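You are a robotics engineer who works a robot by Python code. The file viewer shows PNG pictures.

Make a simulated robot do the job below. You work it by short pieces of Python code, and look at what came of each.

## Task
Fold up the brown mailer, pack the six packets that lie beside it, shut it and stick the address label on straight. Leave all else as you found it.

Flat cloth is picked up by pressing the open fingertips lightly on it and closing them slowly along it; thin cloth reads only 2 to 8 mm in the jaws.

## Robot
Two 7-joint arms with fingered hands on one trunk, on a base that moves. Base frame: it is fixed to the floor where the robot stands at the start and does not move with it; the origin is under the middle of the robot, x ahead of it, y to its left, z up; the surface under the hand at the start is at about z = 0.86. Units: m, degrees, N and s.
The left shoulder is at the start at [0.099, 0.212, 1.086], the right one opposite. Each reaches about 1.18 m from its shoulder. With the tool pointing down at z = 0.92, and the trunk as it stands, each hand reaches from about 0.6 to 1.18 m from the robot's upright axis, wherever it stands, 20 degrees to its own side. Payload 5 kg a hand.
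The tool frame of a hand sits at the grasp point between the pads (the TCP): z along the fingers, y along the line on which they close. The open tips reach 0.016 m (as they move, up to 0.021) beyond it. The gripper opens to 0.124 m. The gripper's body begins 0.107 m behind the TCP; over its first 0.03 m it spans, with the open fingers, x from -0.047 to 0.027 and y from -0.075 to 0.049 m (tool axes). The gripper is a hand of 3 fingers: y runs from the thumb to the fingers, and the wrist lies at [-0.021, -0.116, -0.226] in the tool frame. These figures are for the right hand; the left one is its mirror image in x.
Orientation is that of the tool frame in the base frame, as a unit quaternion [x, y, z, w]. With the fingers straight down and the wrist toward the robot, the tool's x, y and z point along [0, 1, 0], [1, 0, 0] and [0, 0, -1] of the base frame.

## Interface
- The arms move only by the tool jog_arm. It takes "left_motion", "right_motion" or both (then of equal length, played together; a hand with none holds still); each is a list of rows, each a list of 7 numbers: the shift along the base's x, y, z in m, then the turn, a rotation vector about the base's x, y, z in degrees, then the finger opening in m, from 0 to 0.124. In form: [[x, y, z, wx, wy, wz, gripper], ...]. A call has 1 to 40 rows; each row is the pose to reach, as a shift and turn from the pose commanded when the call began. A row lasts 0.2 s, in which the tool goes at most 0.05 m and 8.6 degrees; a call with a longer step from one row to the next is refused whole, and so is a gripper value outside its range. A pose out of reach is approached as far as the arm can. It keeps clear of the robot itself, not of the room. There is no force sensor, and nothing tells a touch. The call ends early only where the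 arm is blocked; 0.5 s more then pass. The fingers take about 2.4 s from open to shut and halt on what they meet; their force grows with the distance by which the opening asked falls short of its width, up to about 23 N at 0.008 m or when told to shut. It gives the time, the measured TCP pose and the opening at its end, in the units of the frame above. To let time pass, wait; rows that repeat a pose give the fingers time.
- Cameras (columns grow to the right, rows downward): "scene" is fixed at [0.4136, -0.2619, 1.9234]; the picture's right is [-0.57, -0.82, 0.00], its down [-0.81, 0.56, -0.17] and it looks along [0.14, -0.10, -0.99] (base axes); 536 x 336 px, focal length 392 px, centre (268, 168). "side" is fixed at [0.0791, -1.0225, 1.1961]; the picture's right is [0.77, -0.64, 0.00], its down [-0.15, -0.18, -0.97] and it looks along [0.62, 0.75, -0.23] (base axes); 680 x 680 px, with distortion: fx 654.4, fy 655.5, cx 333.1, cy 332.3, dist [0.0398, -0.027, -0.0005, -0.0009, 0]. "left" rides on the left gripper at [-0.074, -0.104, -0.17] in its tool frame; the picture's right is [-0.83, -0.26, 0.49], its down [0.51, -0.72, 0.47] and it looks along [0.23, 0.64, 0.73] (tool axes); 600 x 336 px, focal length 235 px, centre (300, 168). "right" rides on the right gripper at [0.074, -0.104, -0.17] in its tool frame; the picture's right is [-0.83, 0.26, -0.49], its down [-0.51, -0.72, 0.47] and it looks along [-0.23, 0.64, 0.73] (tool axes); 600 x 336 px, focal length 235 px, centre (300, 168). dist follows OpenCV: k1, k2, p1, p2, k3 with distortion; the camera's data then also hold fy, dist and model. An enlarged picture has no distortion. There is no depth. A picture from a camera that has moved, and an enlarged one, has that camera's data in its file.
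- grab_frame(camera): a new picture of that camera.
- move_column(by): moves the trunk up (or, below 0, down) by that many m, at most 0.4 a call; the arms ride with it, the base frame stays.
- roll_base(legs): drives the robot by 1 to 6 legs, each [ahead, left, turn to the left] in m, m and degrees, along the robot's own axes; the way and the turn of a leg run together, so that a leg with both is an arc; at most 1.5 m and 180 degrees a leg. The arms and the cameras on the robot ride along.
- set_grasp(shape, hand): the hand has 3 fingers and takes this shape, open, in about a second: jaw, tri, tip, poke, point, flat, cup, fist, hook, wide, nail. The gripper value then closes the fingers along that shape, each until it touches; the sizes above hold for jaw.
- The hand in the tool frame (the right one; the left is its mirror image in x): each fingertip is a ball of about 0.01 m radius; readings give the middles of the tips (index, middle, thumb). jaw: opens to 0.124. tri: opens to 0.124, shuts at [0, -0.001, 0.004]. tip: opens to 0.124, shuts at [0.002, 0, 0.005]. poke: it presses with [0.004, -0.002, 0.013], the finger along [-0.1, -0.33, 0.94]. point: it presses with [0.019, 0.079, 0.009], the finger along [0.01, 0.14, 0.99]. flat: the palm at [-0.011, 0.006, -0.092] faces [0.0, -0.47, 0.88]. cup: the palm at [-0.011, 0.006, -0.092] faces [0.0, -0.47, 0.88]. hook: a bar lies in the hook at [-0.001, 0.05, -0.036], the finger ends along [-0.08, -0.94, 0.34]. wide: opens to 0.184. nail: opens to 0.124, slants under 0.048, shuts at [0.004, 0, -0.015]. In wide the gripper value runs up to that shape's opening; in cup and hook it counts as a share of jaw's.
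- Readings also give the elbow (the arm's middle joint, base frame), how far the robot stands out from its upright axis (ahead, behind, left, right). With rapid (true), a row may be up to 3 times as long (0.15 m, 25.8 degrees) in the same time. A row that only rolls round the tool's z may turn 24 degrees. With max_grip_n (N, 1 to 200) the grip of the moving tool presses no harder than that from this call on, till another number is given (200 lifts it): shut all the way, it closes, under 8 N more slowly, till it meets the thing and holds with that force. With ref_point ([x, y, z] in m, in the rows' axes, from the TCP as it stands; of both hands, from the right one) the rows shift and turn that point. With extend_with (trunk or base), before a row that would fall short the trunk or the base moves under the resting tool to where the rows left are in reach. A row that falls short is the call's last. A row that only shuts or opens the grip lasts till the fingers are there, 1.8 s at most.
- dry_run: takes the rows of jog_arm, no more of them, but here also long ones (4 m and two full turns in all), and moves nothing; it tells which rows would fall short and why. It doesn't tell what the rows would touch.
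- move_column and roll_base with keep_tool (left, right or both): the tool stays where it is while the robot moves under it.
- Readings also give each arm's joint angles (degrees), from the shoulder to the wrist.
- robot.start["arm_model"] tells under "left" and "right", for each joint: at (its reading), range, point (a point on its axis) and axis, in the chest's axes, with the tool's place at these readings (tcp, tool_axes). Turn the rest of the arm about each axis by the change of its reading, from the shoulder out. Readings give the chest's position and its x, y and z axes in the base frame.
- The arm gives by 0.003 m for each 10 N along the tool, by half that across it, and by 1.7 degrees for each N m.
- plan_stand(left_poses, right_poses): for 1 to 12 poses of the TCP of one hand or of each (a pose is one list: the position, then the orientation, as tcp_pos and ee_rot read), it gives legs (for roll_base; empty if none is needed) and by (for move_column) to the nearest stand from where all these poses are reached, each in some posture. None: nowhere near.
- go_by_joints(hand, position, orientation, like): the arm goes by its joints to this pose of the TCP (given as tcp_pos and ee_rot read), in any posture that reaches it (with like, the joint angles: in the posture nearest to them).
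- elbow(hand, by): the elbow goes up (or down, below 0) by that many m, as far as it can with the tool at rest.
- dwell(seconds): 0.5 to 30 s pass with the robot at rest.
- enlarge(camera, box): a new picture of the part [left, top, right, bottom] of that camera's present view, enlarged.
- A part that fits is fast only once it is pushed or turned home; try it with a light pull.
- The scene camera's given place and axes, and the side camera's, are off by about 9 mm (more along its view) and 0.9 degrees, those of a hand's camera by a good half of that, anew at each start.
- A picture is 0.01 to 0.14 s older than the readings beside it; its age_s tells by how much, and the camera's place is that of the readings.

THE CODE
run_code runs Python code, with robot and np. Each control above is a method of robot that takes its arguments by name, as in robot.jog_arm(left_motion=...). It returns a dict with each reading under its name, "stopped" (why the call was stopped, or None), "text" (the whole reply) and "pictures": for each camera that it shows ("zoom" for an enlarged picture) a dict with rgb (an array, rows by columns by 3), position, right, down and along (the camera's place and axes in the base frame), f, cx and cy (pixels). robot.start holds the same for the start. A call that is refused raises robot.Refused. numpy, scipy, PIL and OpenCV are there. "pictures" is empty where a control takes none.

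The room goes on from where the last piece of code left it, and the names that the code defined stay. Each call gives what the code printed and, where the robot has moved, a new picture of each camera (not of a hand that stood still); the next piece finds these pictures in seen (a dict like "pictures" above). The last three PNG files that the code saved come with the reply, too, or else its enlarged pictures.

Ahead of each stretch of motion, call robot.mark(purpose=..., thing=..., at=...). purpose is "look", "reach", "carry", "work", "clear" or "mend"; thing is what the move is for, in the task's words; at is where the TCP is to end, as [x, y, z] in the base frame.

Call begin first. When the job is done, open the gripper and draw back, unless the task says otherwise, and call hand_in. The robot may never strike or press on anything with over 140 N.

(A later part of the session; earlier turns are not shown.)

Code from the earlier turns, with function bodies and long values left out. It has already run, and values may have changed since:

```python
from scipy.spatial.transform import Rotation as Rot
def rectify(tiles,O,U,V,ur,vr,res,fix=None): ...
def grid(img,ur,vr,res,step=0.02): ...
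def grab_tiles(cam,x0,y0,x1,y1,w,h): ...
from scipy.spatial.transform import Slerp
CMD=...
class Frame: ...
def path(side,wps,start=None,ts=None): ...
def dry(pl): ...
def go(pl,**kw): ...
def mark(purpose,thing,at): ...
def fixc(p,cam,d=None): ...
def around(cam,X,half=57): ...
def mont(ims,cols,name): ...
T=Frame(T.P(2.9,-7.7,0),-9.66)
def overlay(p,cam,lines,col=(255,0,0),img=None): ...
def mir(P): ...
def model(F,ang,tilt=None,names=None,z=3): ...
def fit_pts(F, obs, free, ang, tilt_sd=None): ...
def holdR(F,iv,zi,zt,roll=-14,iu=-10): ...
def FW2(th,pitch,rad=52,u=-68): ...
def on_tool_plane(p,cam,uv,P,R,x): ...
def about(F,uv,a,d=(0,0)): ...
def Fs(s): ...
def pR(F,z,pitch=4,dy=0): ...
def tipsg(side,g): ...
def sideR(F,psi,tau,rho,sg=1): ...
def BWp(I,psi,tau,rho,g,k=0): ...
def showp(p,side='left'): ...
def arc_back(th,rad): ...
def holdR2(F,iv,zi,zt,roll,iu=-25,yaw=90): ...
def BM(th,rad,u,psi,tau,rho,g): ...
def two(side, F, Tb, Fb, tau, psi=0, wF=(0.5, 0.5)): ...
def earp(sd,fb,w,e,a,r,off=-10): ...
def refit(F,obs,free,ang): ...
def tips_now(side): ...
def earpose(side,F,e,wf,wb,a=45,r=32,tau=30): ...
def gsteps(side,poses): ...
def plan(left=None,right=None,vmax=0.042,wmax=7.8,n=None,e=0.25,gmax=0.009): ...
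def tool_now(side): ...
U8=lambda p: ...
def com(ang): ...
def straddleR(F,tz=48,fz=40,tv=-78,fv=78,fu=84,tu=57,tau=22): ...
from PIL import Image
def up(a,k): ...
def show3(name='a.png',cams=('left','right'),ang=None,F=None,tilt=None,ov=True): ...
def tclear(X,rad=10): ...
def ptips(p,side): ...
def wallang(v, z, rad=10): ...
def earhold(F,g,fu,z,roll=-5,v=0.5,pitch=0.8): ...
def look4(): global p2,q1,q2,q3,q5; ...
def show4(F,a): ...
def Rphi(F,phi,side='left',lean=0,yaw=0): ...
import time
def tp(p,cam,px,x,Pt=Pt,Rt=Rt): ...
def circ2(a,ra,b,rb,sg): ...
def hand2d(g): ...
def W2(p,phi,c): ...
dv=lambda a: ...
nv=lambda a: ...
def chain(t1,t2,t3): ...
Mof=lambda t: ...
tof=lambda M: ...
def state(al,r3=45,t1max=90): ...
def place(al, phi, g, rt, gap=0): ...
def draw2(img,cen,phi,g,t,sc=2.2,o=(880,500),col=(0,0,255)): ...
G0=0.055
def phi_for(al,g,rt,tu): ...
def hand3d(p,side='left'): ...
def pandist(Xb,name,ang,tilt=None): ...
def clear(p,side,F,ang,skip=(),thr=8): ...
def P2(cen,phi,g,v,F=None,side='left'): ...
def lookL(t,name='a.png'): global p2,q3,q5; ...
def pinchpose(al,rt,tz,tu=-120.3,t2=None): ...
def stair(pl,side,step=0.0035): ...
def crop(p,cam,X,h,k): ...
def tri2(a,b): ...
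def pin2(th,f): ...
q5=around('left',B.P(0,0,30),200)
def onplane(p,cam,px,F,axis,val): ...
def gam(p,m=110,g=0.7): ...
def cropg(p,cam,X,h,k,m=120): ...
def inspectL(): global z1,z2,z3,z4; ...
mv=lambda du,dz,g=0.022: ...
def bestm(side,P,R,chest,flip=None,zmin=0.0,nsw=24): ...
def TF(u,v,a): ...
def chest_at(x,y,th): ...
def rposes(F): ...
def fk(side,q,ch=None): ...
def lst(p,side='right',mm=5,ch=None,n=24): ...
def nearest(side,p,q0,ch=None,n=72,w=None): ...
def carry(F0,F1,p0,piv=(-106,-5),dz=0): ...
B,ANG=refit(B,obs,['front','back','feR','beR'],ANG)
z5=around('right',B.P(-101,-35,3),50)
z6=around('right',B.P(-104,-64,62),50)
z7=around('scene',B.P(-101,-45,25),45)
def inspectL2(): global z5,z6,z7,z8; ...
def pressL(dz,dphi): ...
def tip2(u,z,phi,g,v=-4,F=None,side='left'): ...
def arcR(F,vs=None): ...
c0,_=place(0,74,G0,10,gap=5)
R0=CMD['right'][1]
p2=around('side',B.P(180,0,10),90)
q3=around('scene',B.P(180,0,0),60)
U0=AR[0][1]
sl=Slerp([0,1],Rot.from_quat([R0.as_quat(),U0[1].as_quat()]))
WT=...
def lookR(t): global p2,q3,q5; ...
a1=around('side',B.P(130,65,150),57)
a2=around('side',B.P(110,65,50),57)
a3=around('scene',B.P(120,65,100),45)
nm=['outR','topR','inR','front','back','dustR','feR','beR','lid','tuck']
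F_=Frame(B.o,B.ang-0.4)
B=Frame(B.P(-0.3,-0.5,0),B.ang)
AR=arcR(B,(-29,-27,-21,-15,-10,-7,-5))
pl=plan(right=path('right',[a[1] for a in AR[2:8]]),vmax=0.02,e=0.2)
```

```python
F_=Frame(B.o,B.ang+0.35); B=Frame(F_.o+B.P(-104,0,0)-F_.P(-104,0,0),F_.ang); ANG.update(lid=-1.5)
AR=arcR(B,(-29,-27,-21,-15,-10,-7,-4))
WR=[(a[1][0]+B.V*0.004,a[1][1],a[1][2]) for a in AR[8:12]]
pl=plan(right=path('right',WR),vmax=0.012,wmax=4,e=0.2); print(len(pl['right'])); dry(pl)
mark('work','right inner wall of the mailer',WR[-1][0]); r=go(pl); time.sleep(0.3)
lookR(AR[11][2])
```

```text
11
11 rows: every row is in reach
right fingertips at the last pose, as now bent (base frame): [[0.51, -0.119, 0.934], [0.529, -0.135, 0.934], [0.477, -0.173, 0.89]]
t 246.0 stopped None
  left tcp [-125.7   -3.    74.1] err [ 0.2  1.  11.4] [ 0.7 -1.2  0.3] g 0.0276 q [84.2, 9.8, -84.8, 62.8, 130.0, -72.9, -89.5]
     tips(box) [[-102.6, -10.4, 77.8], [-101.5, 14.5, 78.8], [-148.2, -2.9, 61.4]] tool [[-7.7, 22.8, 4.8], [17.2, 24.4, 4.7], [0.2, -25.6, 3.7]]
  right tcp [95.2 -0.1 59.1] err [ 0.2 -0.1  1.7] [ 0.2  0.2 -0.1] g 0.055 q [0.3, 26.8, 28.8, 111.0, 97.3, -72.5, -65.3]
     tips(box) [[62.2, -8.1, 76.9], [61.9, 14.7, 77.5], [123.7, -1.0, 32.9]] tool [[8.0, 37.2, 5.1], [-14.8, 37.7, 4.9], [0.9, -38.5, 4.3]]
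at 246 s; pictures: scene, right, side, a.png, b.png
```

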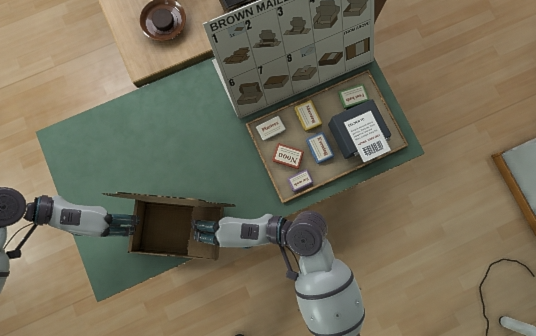

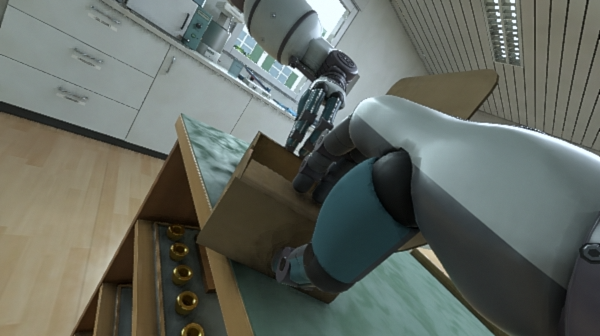

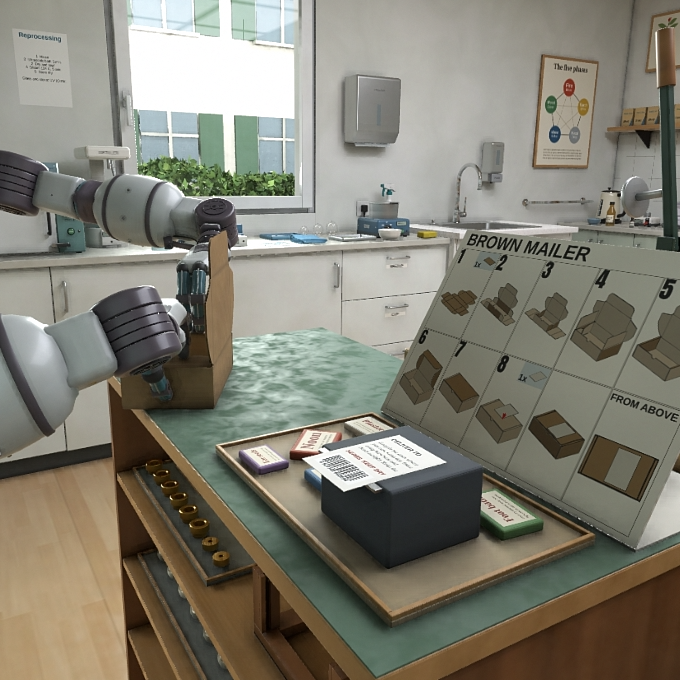

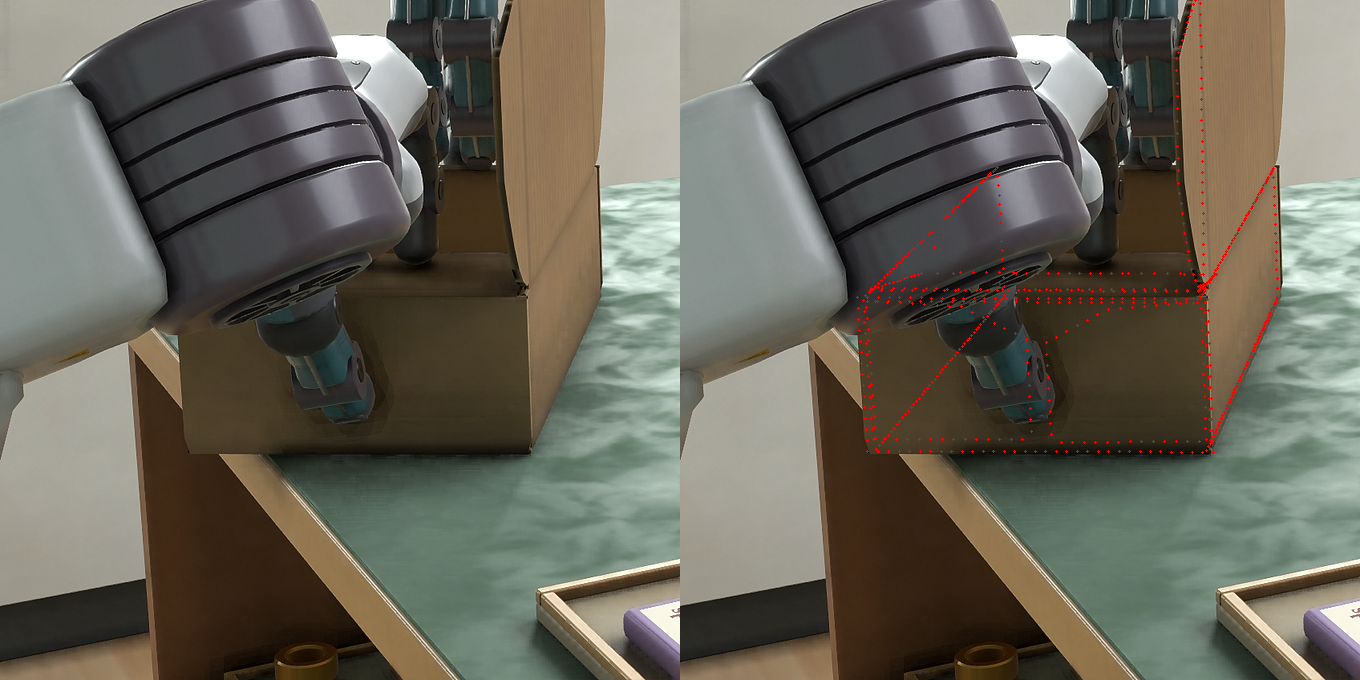

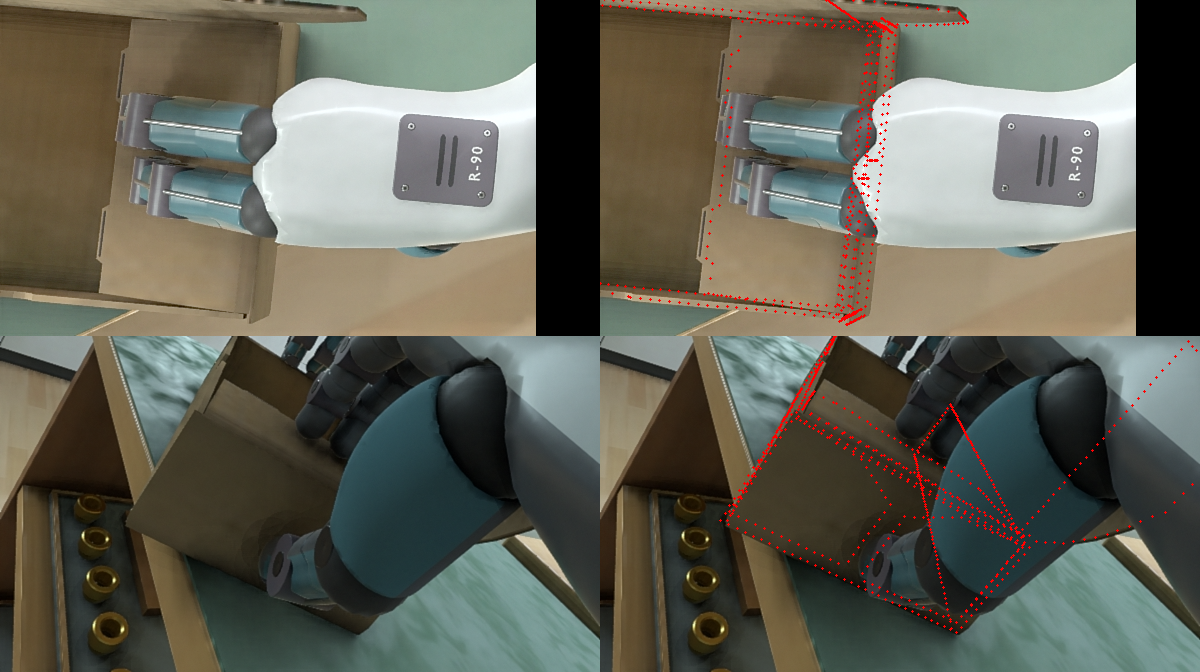

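```python
B=Frame(B.P(-0.5,0,0),B.ang)
ST=[]
for al,rt,tz in ((205,42,32),(225,45,30.5),(239,49,30)):
    cen,ph,g,t=pinchpose(al,rt,tz,tu=-121); ST.append((P2(cen,ph,g,-1,B,'right'),t)); print(al,cen.round(1),round(ph,1),round(g,4),np.round(t),clear(ST[-1][0],'right',B,dict(ANG,outR=t[0],topR=t[1],inR=t[2])))
cen,ph,g=pin2((-121.5,30),(-72,21.5)); print(cen,ph,g); LOW=P2(cen,ph,g,-2,B,'right'); t=state(247); print(clear(LOW,'right',B,dict(ANG,outR=t[0],topR=t[1],inR=t[2])))
pl=stair(plan(right=path('right',[s[0] for s in ST]+[LOW]),n=15,e=0.1),'right'); print([round(p[2],4) for p in pl['right']]); dry(pl)
r=go(pl,max_grip_n=200); time.sleep(0.7)
def inspectR():
    global z5,z6,z7,z8
    z5=around('left',B.P(101,-35,3),50); z6=around('side',B.P(104,-30,45),57); z7=around('scene',B.P(101,-40,25),45); z8=around('right',B.P(104,-55,55),70)
    mont([up(gam(z5,130),1.15),U8(z6),up(gam(z7,150),1.28),up(gam(z8,150),1.15)],2,'a.png')
inspectR()
```

```text
205 [-92.3  49.9] 27.0 0.0456 [90. 63. 52.] ['nail-feR 4', 'th-beR 3', 'nail-outR -1', 'nail-inR -1']
225 [-92.7  40.7] 14.5 0.0379 [90. 72. 63.] ['nail-feR 5', 'th-beR 3', 'nail-outR 0', 'nail-inR -1']
239 [-94.2  34. ] 2.5 0.0318 [90. 78. 71.] ['th-feR 5', 'th-beR 3', 'th-outR 1', 'nail-inR -1']
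[-95.5838  29.635 ] -7.150638413253869 0.029379091457101502
['nail-base 7', 'th-feR 6', 'th-beR 4', 'th-outR 1', 'nail-inR -1']
[0.055, 0.05, 0.05, 0.0444, 0.0444, 0.0407, 0.0407, 0.0371, 0.0371, 0.0371, 0.0294, 0.0294, 0.0294, 0.0294, 0.0294]
15 rows: every row is in reach
right fingertips at the last pose, as now bent (base frame): [[0.51, -0.116, 0.878], [0.529, -0.13, 0.878], [0.469, -0.18, 0.889]]
t 249.6 stopped None
  left tcp [-125.    -2.9   74.3] err [ 0.5  1.1 11.6] [ 0.7 -1.1  0.2] g 0.0273 q [84.2, 9.8, -84.9, 62.8, 129.9, -72.8, -89.5]
     tips(box) [[-101.9, -10.4, 77.9], [-100.7, 14.5, 78.9], [-147.5, -2.8, 61.6]] tool [[-7.7, 22.8, 4.8], [17.2, 24.4, 4.7], [0.2, -25.6, 3.7]]
  right tcp [97.3 -0.8 31.1] err [1.8 1.2 1.5] [ 0.3 -0.1 -0.4] g 0.0283 q [10.0, 45.5, 6.4, 118.4, 65.1, -83.5, -32.0]
     tips(box) [[77.9, -9.0, 24.5], [75.3, 14.7, 24.2], [119.6, -0.9, 31.1]] tool [[8.4, 20.0, 4.1], [-15.3, 22.8, 4.1], [-0.1, -22.1, 2.8]]
at 250 s; pictures: scene, right, side, a.png
```

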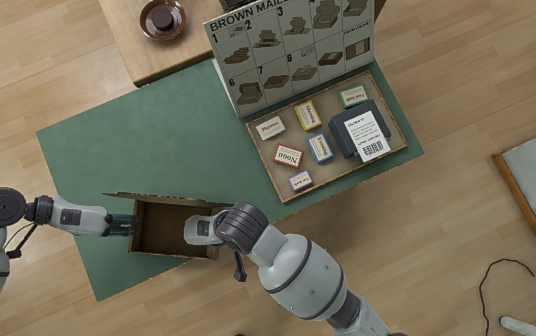

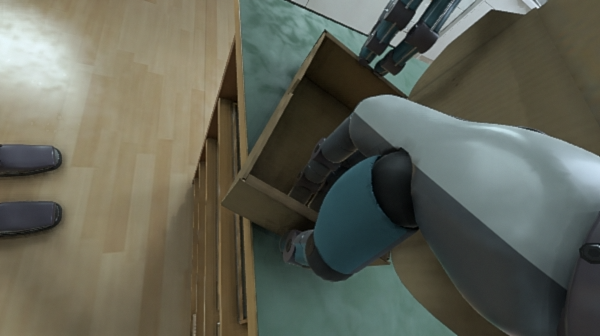

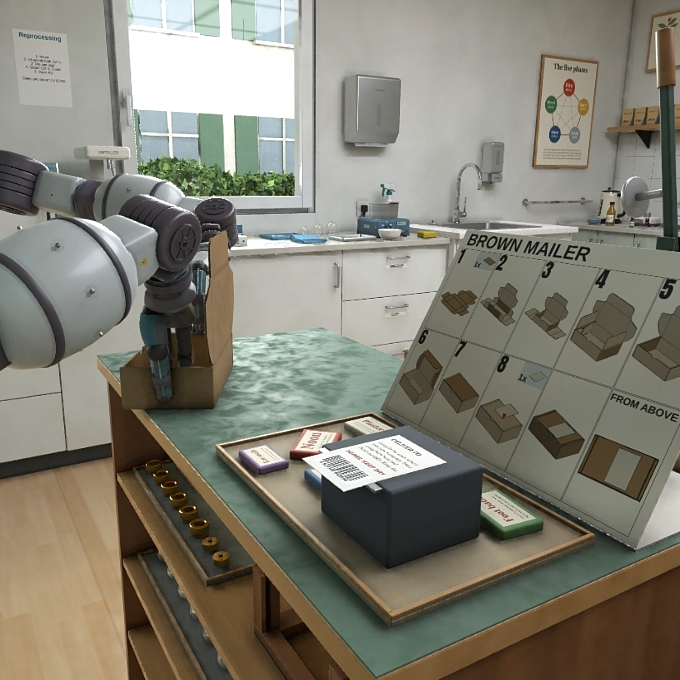

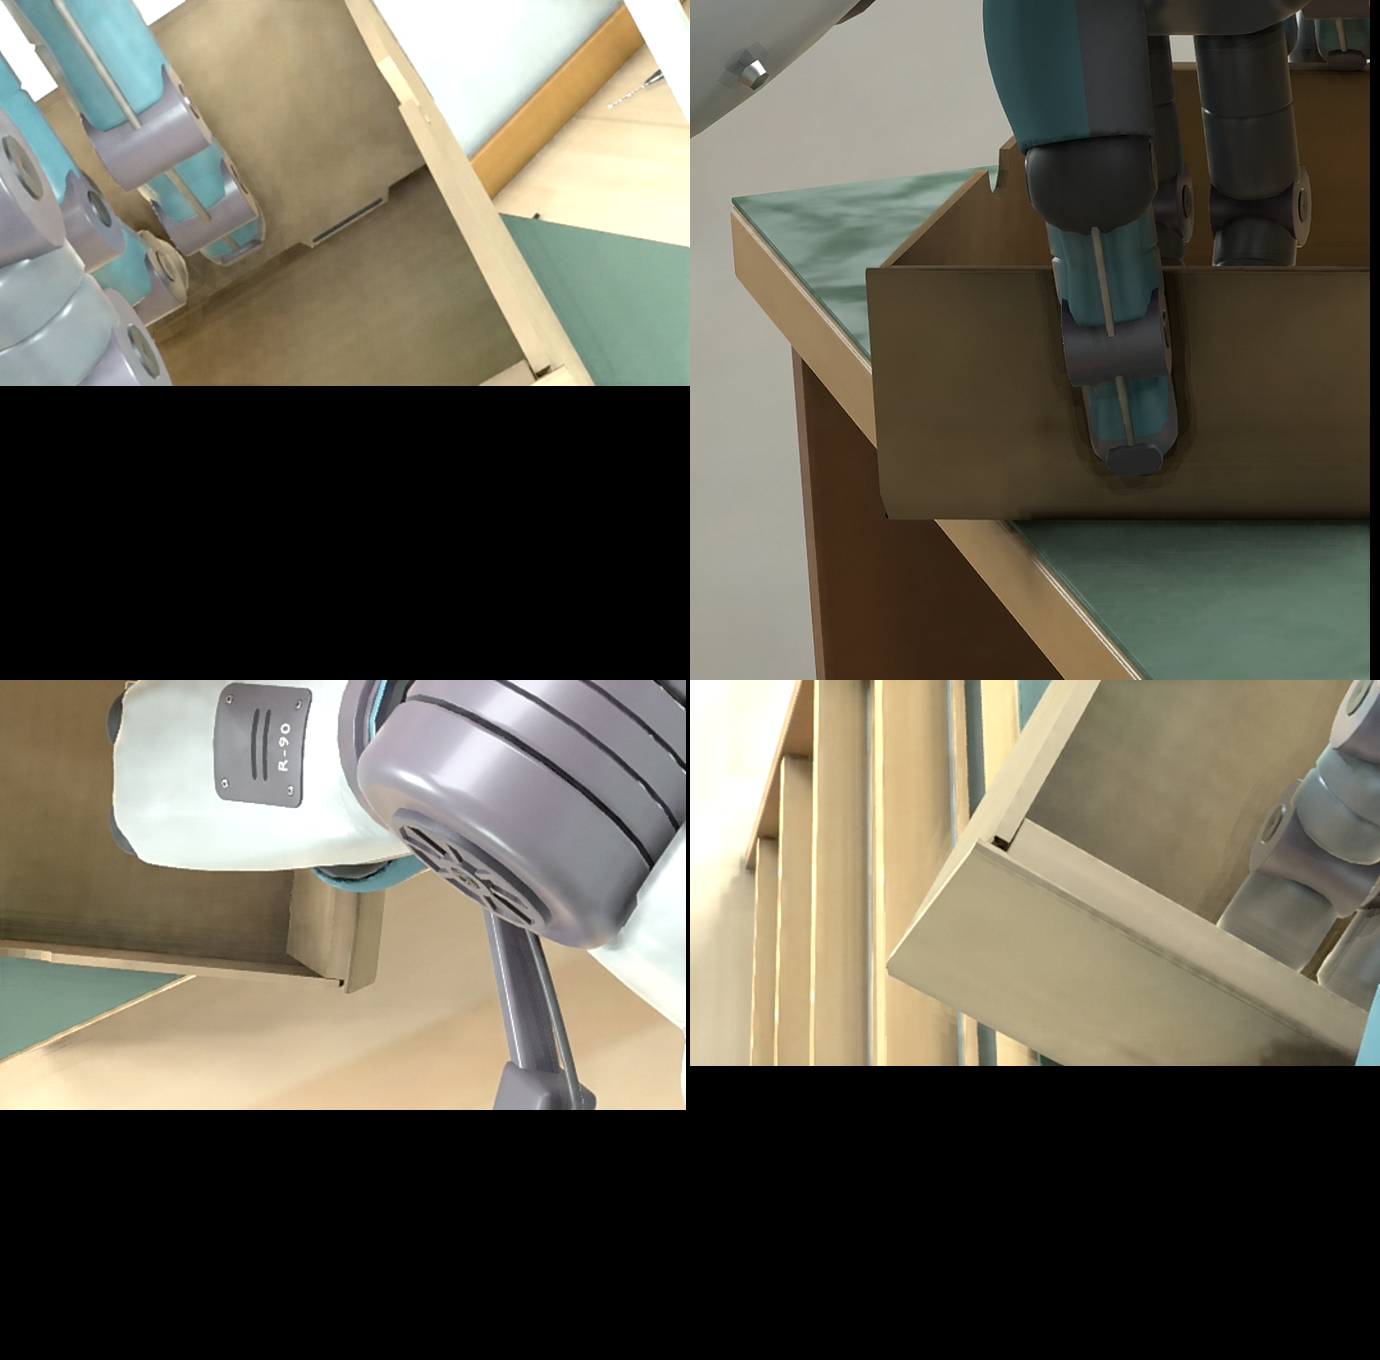

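```python
W_=[pin2((-119.5,30),(-79,21.5)),pin2((-119,30),(-85,23)),pin2((-119,30),(-91,25))]; print(W_); W2_=[P2(c,ph,0.0,-2,B,'right') for c,ph,g in W_]
pl=plan(right=path('right',W2_,ts=[2,5,9]),n=9,e=0,gmax=0.05); pl['right']=[(p,R,0.0) for p,R,g in pl['right']]
dry(pl); r=go(pl,max_grip_n=200); print(r['text'][:100]); time.sleep(1.5); tool_now('right')
inspectR()
```

```text
[(array([-97.951 ,  29.6668]), np.float64(-8.98617270737285), 0.020489446647131957), (array([-100.7405,   30.5228]), np.float64(-8.628811758979358), 0.013780809470716457), (array([-103.8827,   31.6875]), np.float64(-7.104374684544393), 0.00747072499607516)]
9 rows: every row is in reach
right fingertips at the last pose, as now bent (base frame): [[0.495, -0.136, 0.884], [0.514, -0.148, 0.883], [0.474, -0.174, 0.89]]
t 251.9 stopped None
  left tcp [-125.5   -3.1   73.6] err [-0.1  0.8 10.9] [ 0.6 -1.   0.4] g 0.0272 q [84.3, 9.8, -84.9, 62.9, 129.9, -72.9, -89.5]
     tips(box) [[-102.4, -10.5, 77.2], [-102.5, 12.7, 77.7], [-148.1, -3.1, 61.0]] tool [[-7.7, 22.8, 4.8], [15.5, 23.1, 4.7], [0.2, -25.6, 3.7]]
  right tcp [103.9  -2.4  31.3] err [ 0.  -0.4 -0.4] [ 0.3 -0.2 -0.3] g 0.0116 q [8.8, 45.9, 7.4, 118.6, 65.7, -83.3, -32.6]
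     tips(box) [[93.0, -10.4, 25.8], [92.2, 12.7, 26.8], [116.0, -3.1, 30.5]] tool [[8.1, 11.5, 4.0], [-15.0, 12.3, 3.0], [0.6, -11.9, 2.3]]
clock: 251.9
left_tcp_pos: [0.6328, 0.0224, 0.9319]
left_ee_rot: [0.928, -0.324, -0.055, 0.174]
left
[[8.0, 12.0, 3.0], [-15.0, 13.0, 2.0], [1.0, -12.0, 2.0]] 0.0 [[92.0, -10.0, 27.0], [92.0, 13.0, 28.0], [116.0, -3.0, 32.0]]
at 252 s; pictures: scene, right, side, a.png
```

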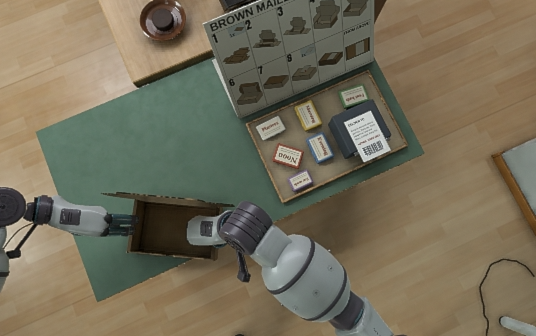

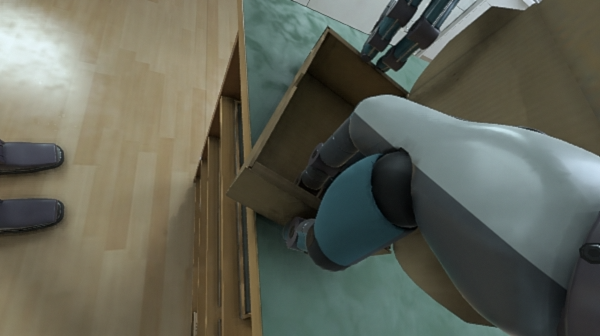

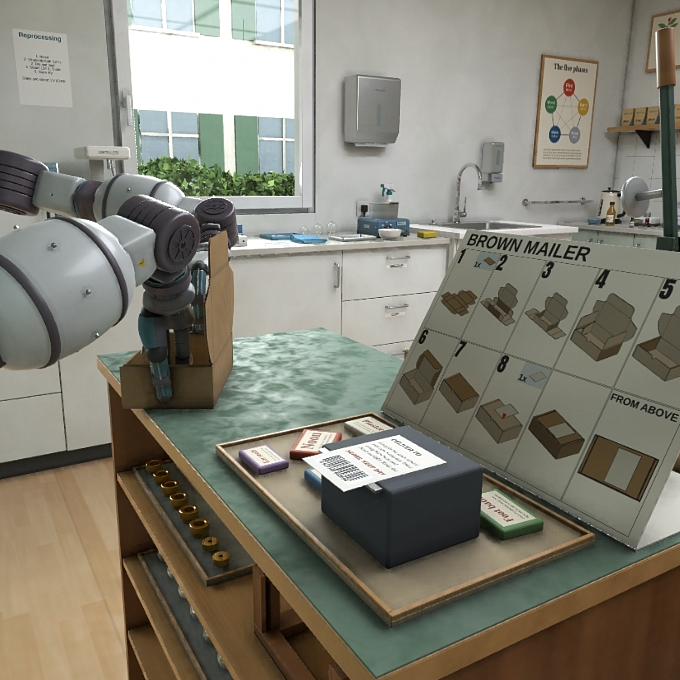

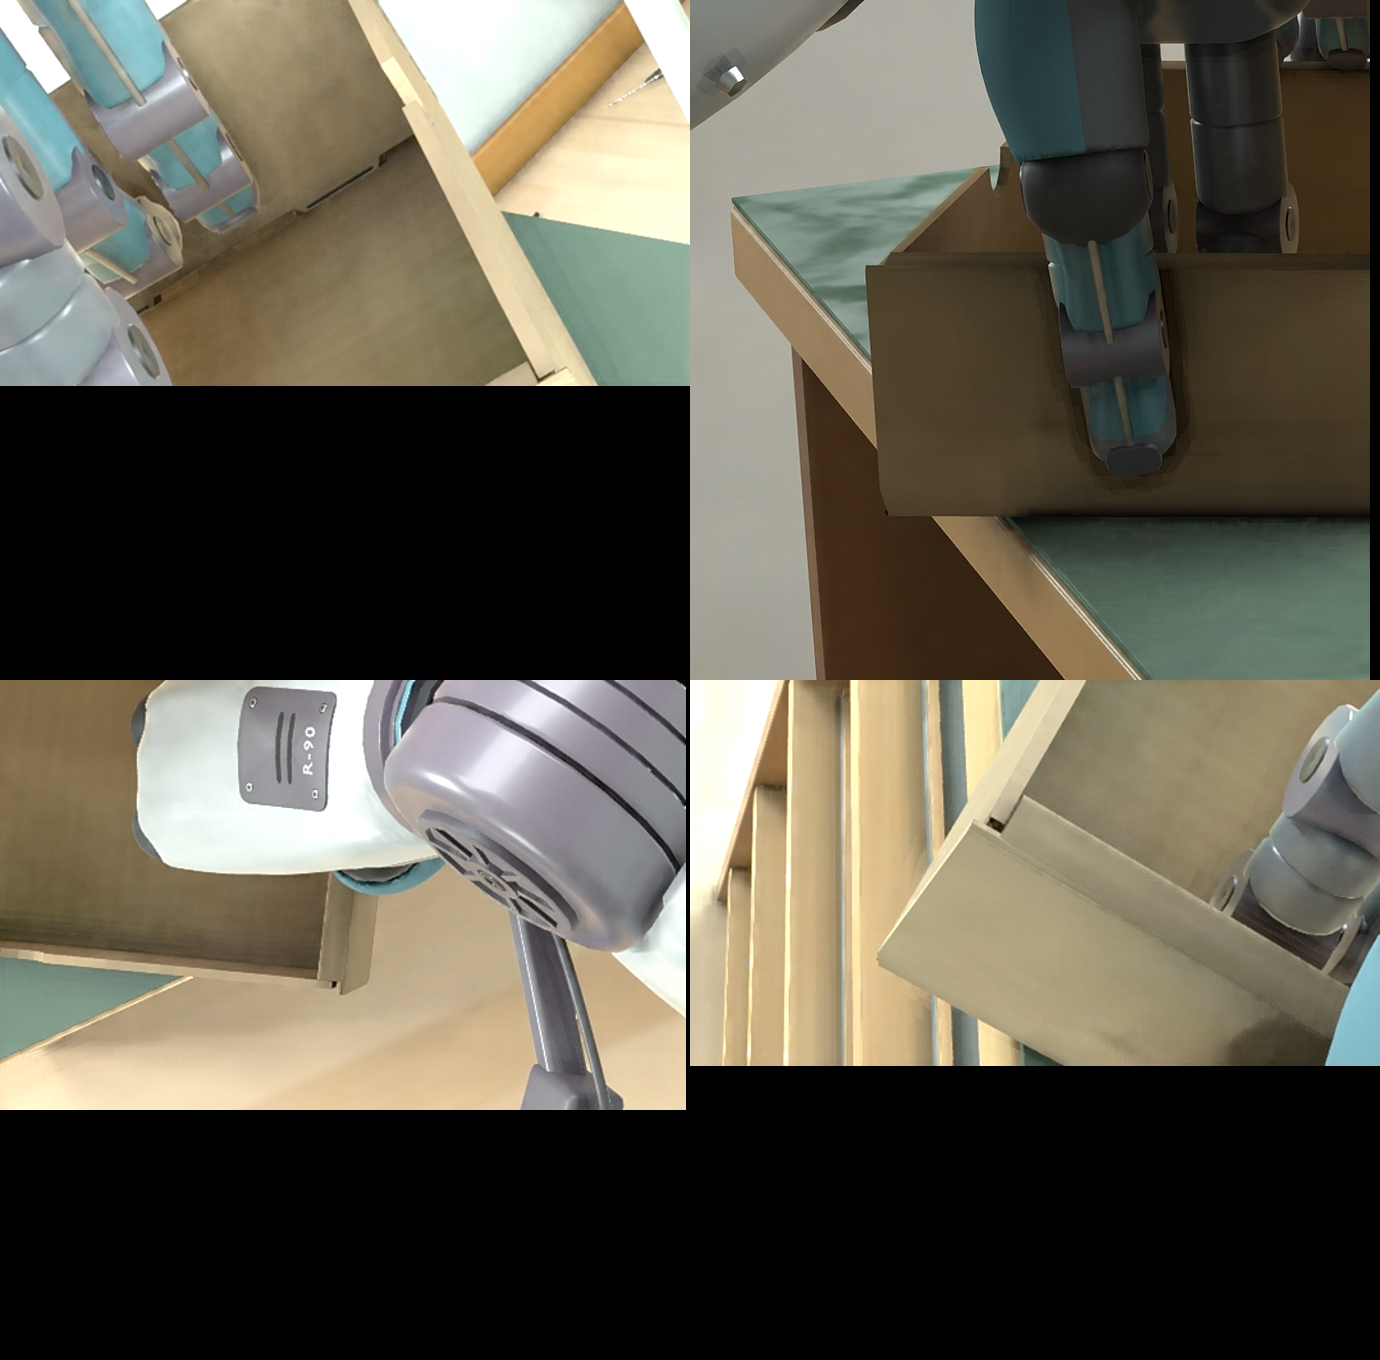

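```python
y1=around('left',B.P(101,-35,3),25); y2=around('side',B.P(104,-60,62),25); y3=around('left',B.P(101,20,3),25)
mont([up(gam(y1,130),1.15),U8(y2),up(gam(y3,130),1.15),up(overlay(y1,'left',model(B,dict(ANG,outR=90,topR=90,inR=90),names=['base','inR']),img=gam(y1,130)),1.15)],2,'a.png')
```

```text
at 252 s; pictures: a.png
```

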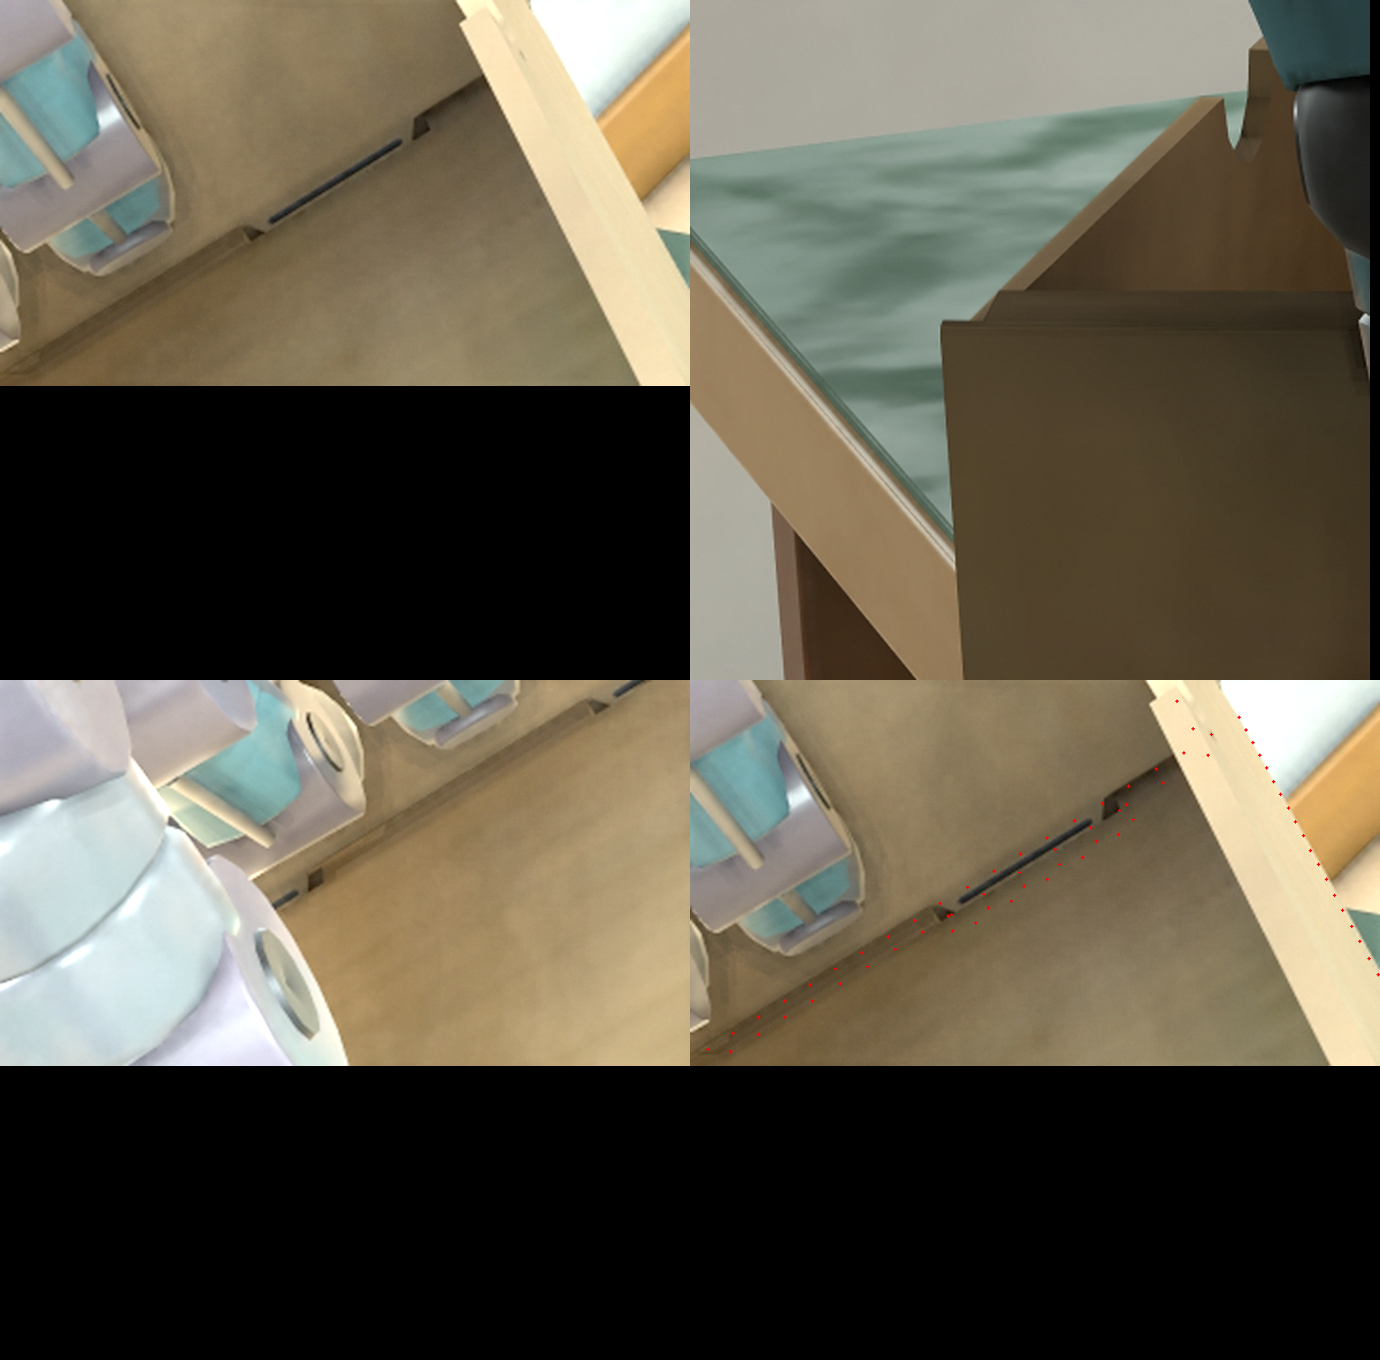

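```python
y1=around('scene',B.P(104,-60,62),20); y2=around('right',B.P(104,-60,62),30)
A3=dict(ANG,outR=90,topR=78,inR=102)
nm=['outR','topR','front']
mont([up(gam(y1,170),1.25),up(overlay(y1,'scene',model(B,A3,names=nm,z=0),img=gam(y1,170)),1.25),up(gam(y2,170),1.12),up(overlay(y2,'right',model(B,A3,names=nm,z=0),img=gam(y2,170)),1.12)],2,'a.png')
```

```text
at 252 s; pictures: a.png
```

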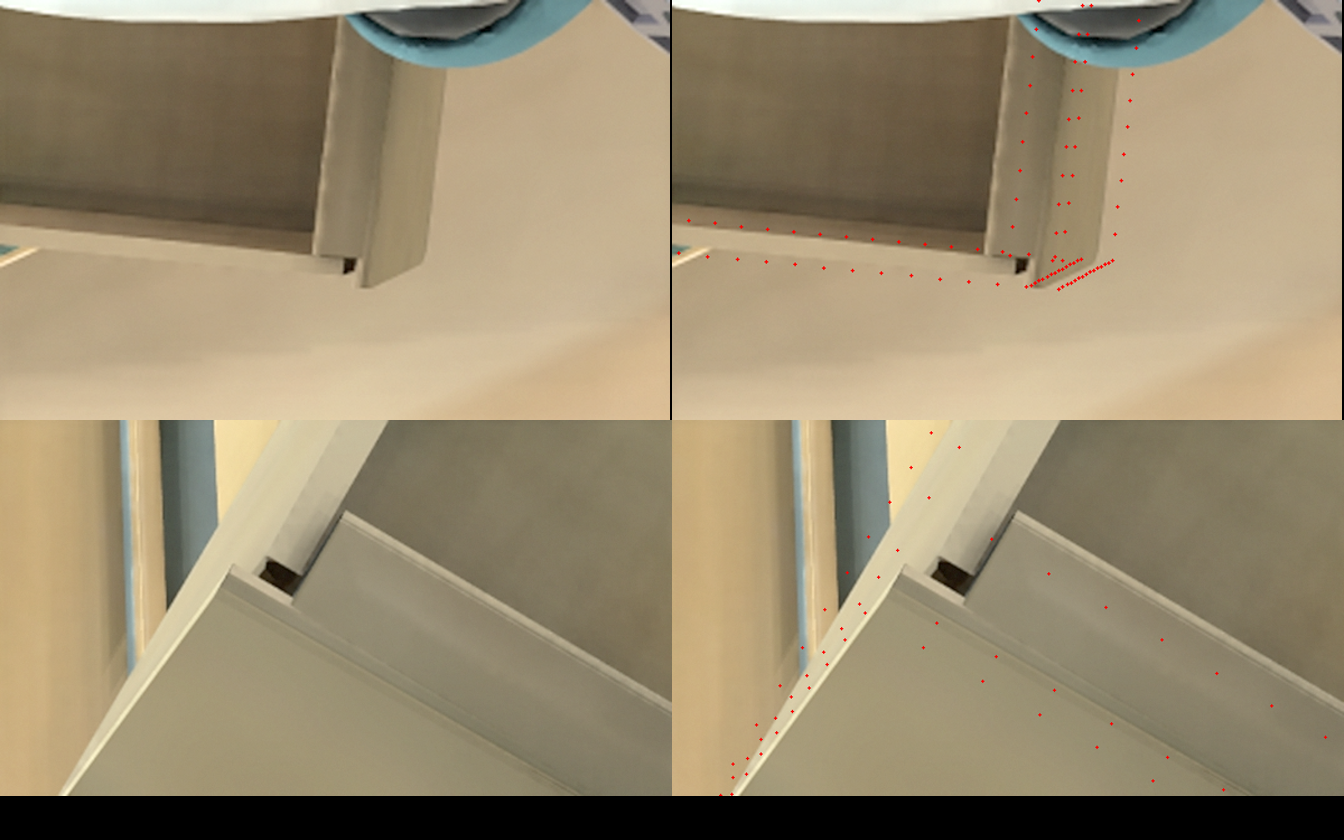

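```python
p0=CMD['right']; g_=0.028
t2=lambda u,z,ph:tip2(u,z,ph,g_,-2,B,'right')
W_=[(B.P(103.5,-2,31.5),p0[1],g_),(B.P(103.5,-2,33),p0[1],g_),P2((-103,54),-5,g_,-2,B,'right'),t2(-87,84,10),t2(-100.5,84,20)]
pl=plan(right=path('right',W_,ts=[1.5,3,6,9.5,12]),n=12,e=0,gmax=0.05); pl['right']=[(p,R,g_) for p,R,g in pl['right']]
Bq=Frame(B.P(-2.3,0,0),B.ang)
for p in pl['right']: print(B.inv(p[0]).round(0),clear(p,'right',Bq,dict(ANG,outR=90,topR=75,inR=105),skip=('feR','beR'),thr=5))
pl['right']+=[t2(-100.5,79,20),t2(-100.2,74,20),t2(-99.8,70,20),t2(-99.3,66,20)]
dry(pl); mark('work','right inner wall of the mailer',pl['right'][-1][0]); r=go(pl); print(r['text'][:100]); time.sleep(0.4)
y1=around('left',B.P(101,-35,3),25); y2=around('side',B.P(104,-40,55),40); y3=around('left',B.P(101,10,3),40); y4=around('right',B.P(104,-50,62),50)
mont([up(gam(y1,130),1.15),U8(y2),up(gam(y3,130),1.15),up(gam(y4,170),1.15)],2,'a.png')
```

```text
[104.  -2.  32.] []
[103.  -2.  32.] []
[103.  -2.  33.] []
[103.  -2.  37.] []
[103.  -2.  45.] []
[103.  -2.  54.] []
[104.  -2.  64.] []
[106.  -2.  76.] []
[110.  -2.  84.] []
[113.  -2.  85.] []
[118.  -2.  84.] []
[125.  -2.  81.] ['nail-topR 2', 'nail-inR 3']
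16 rows: every row is in reach
right fingertips at the last pose, as now bent (base frame): [[0.478, -0.156, 0.921], [0.496, -0.17, 0.923], [0.469, -0.179, 0.915]]
t 256.2 stopped None
  left tcp [-125.7   -3.6   73.3] err [-0.3  0.4 10.6] [ 0.7 -1.1  0.4] g 0.0274 q [84.2, 9.8, -84.9, 62.8, 129.9, -72.7, -89.4]
     tips(box) [[-102.5, -11.0, 77.0], [-101.8, 12.0, 77.3], [-148.2, -3.6, 60.6]] tool [[-7.7, 22.8, 4.8], [15.3, 23.9, 5.1], [0.2, -25.6, 3.7]]
  right tcp [123.8  -2.2  71.2] err [ 0.4 -0.2  8.5] [ 0.8  0.7 -0.1] g 0.0296 q [-1.3, 34.6, 27.8, 116.9, 87.3, -75.1, -53.4]
     tips(box) [[99.8, -10.3, 74.5], [100.0, 14.2, 76.6], [145.8, -2.5, 60.3]] tool [[8.1, 23.6, 5.3], [-16.4, 24.1, 3.6], [0.4, -24.5, 2.4]]
clock: 256.2
left_tcp_pos: [0.6325, 0.0228, 0.9316]
left_ee_rot: [0.928, -0.324, -0.055, 0.175]
left
at 256 s; pictures: scene, right, side, a.png
```

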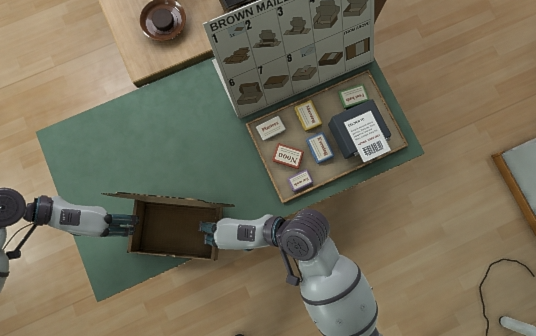

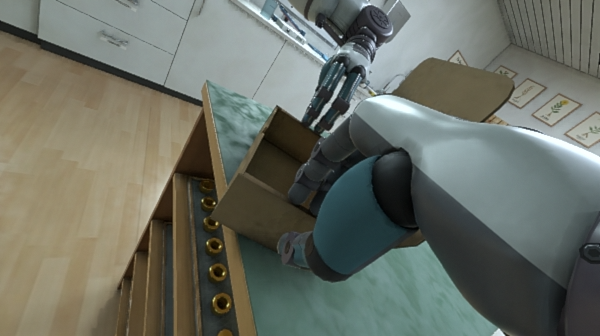

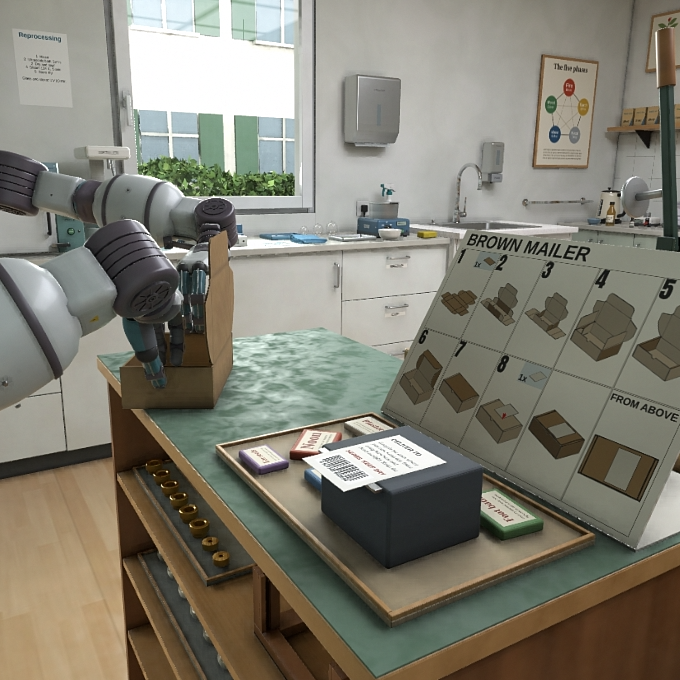

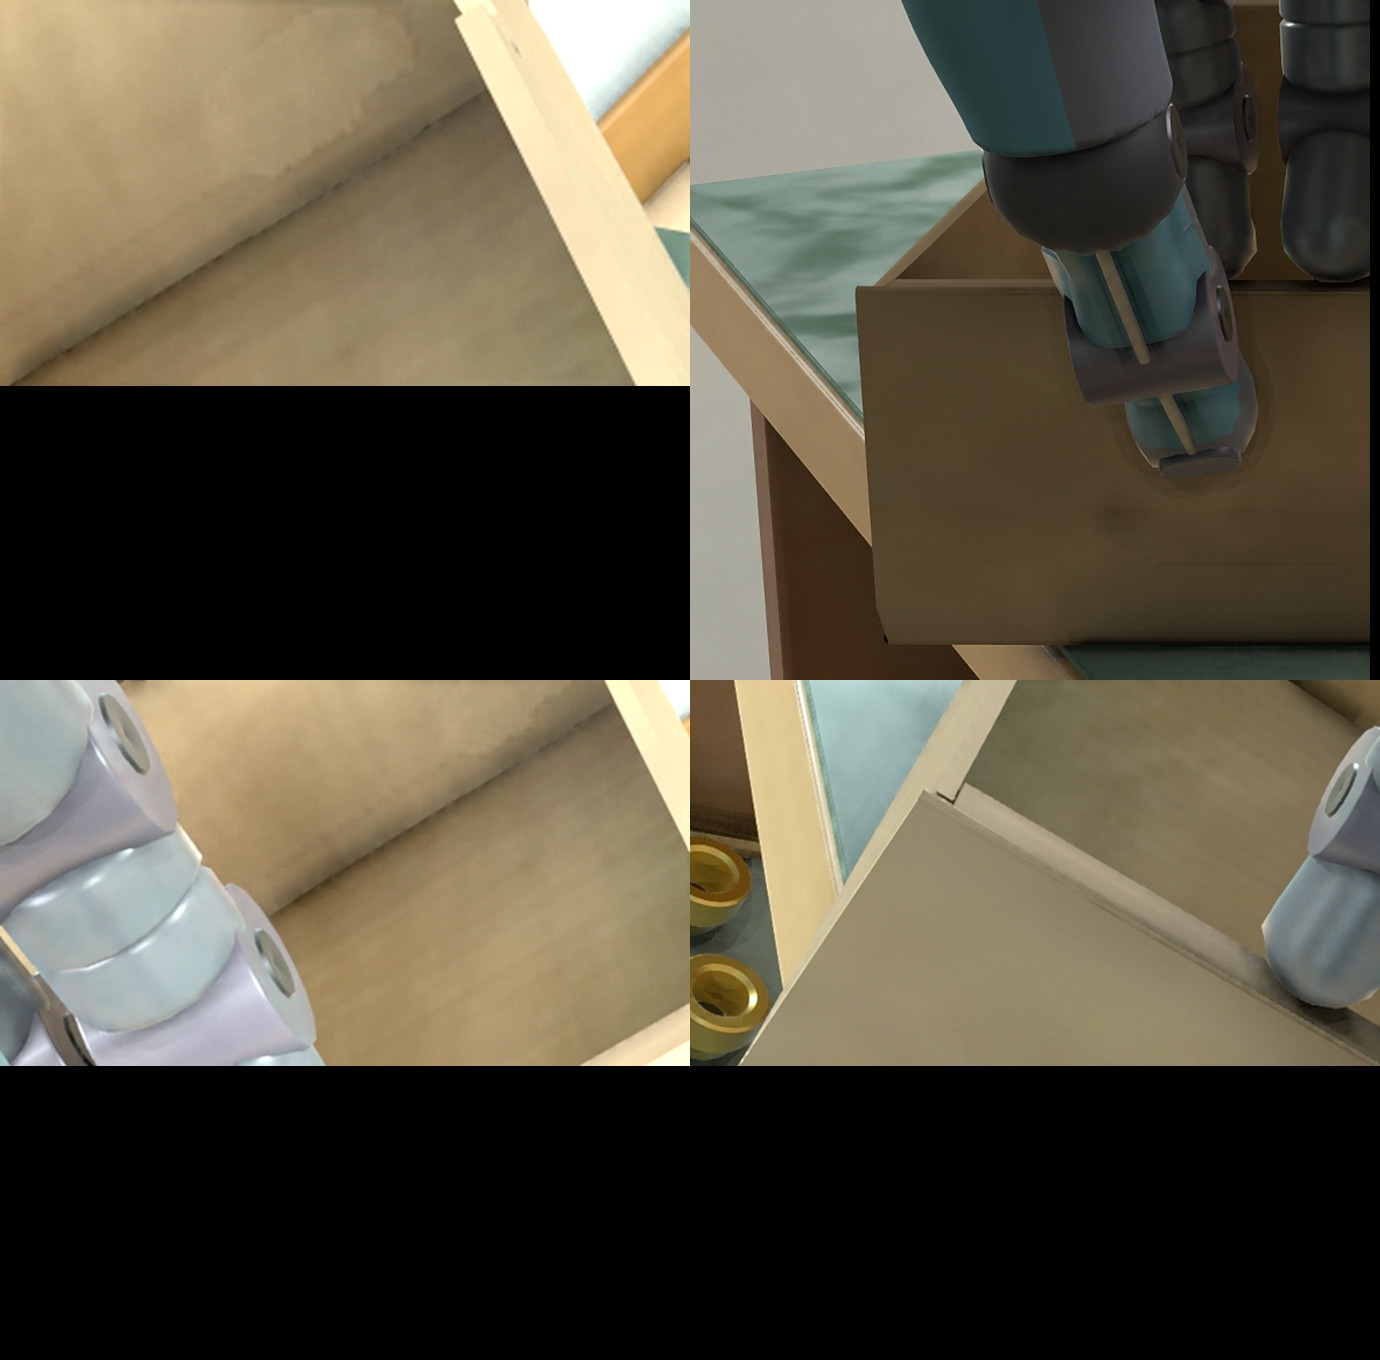

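```python
ANG.update(outR=90,topR=90,inR=90,feR=90,beR=90,feL=90,beL=90)
sc=grab_tiles('scene',235,60,420,210,90,56); sd=grab_tiles('side',215,405,600,570,114,114)
print(len(sc),len(sd))
ur=(0.53,0.94); vr=(0.01,0.30)
for z,nm in ((0.019,'a.png'),):
    im=rectify(sc,T.P(0,0,z*1000),T.U,T.V,ur,vr,0.0003,lambda p:fixc(p,'scene'))
    im=np.clip((im/190.)**0.8*255,0,255).astype(np.uint8)
    Image.fromarray(grid(im,ur,vr,0.0003)).save('a.png')
    im=rectify(sd,T.P(0,0,z*1000),T.U,T.V,ur,vr,0.0003,lambda p:fixc(p,'side'))
    Image.fromarray(grid(im,ur,vr,0.0003)).save('b.png')
print(T.o,T.ang,T.inv([0,0.227,0]),T.inv([-0.08,-0.15,0]))
```

```text
9 8
[0.5169 0.2005 0.8583] -9.66 [  60.5958 -514.0339 -858.3   ] [ 445.6744 -529.6385 -858.3   ]
at 256 s; pictures: a.png, b.png
```

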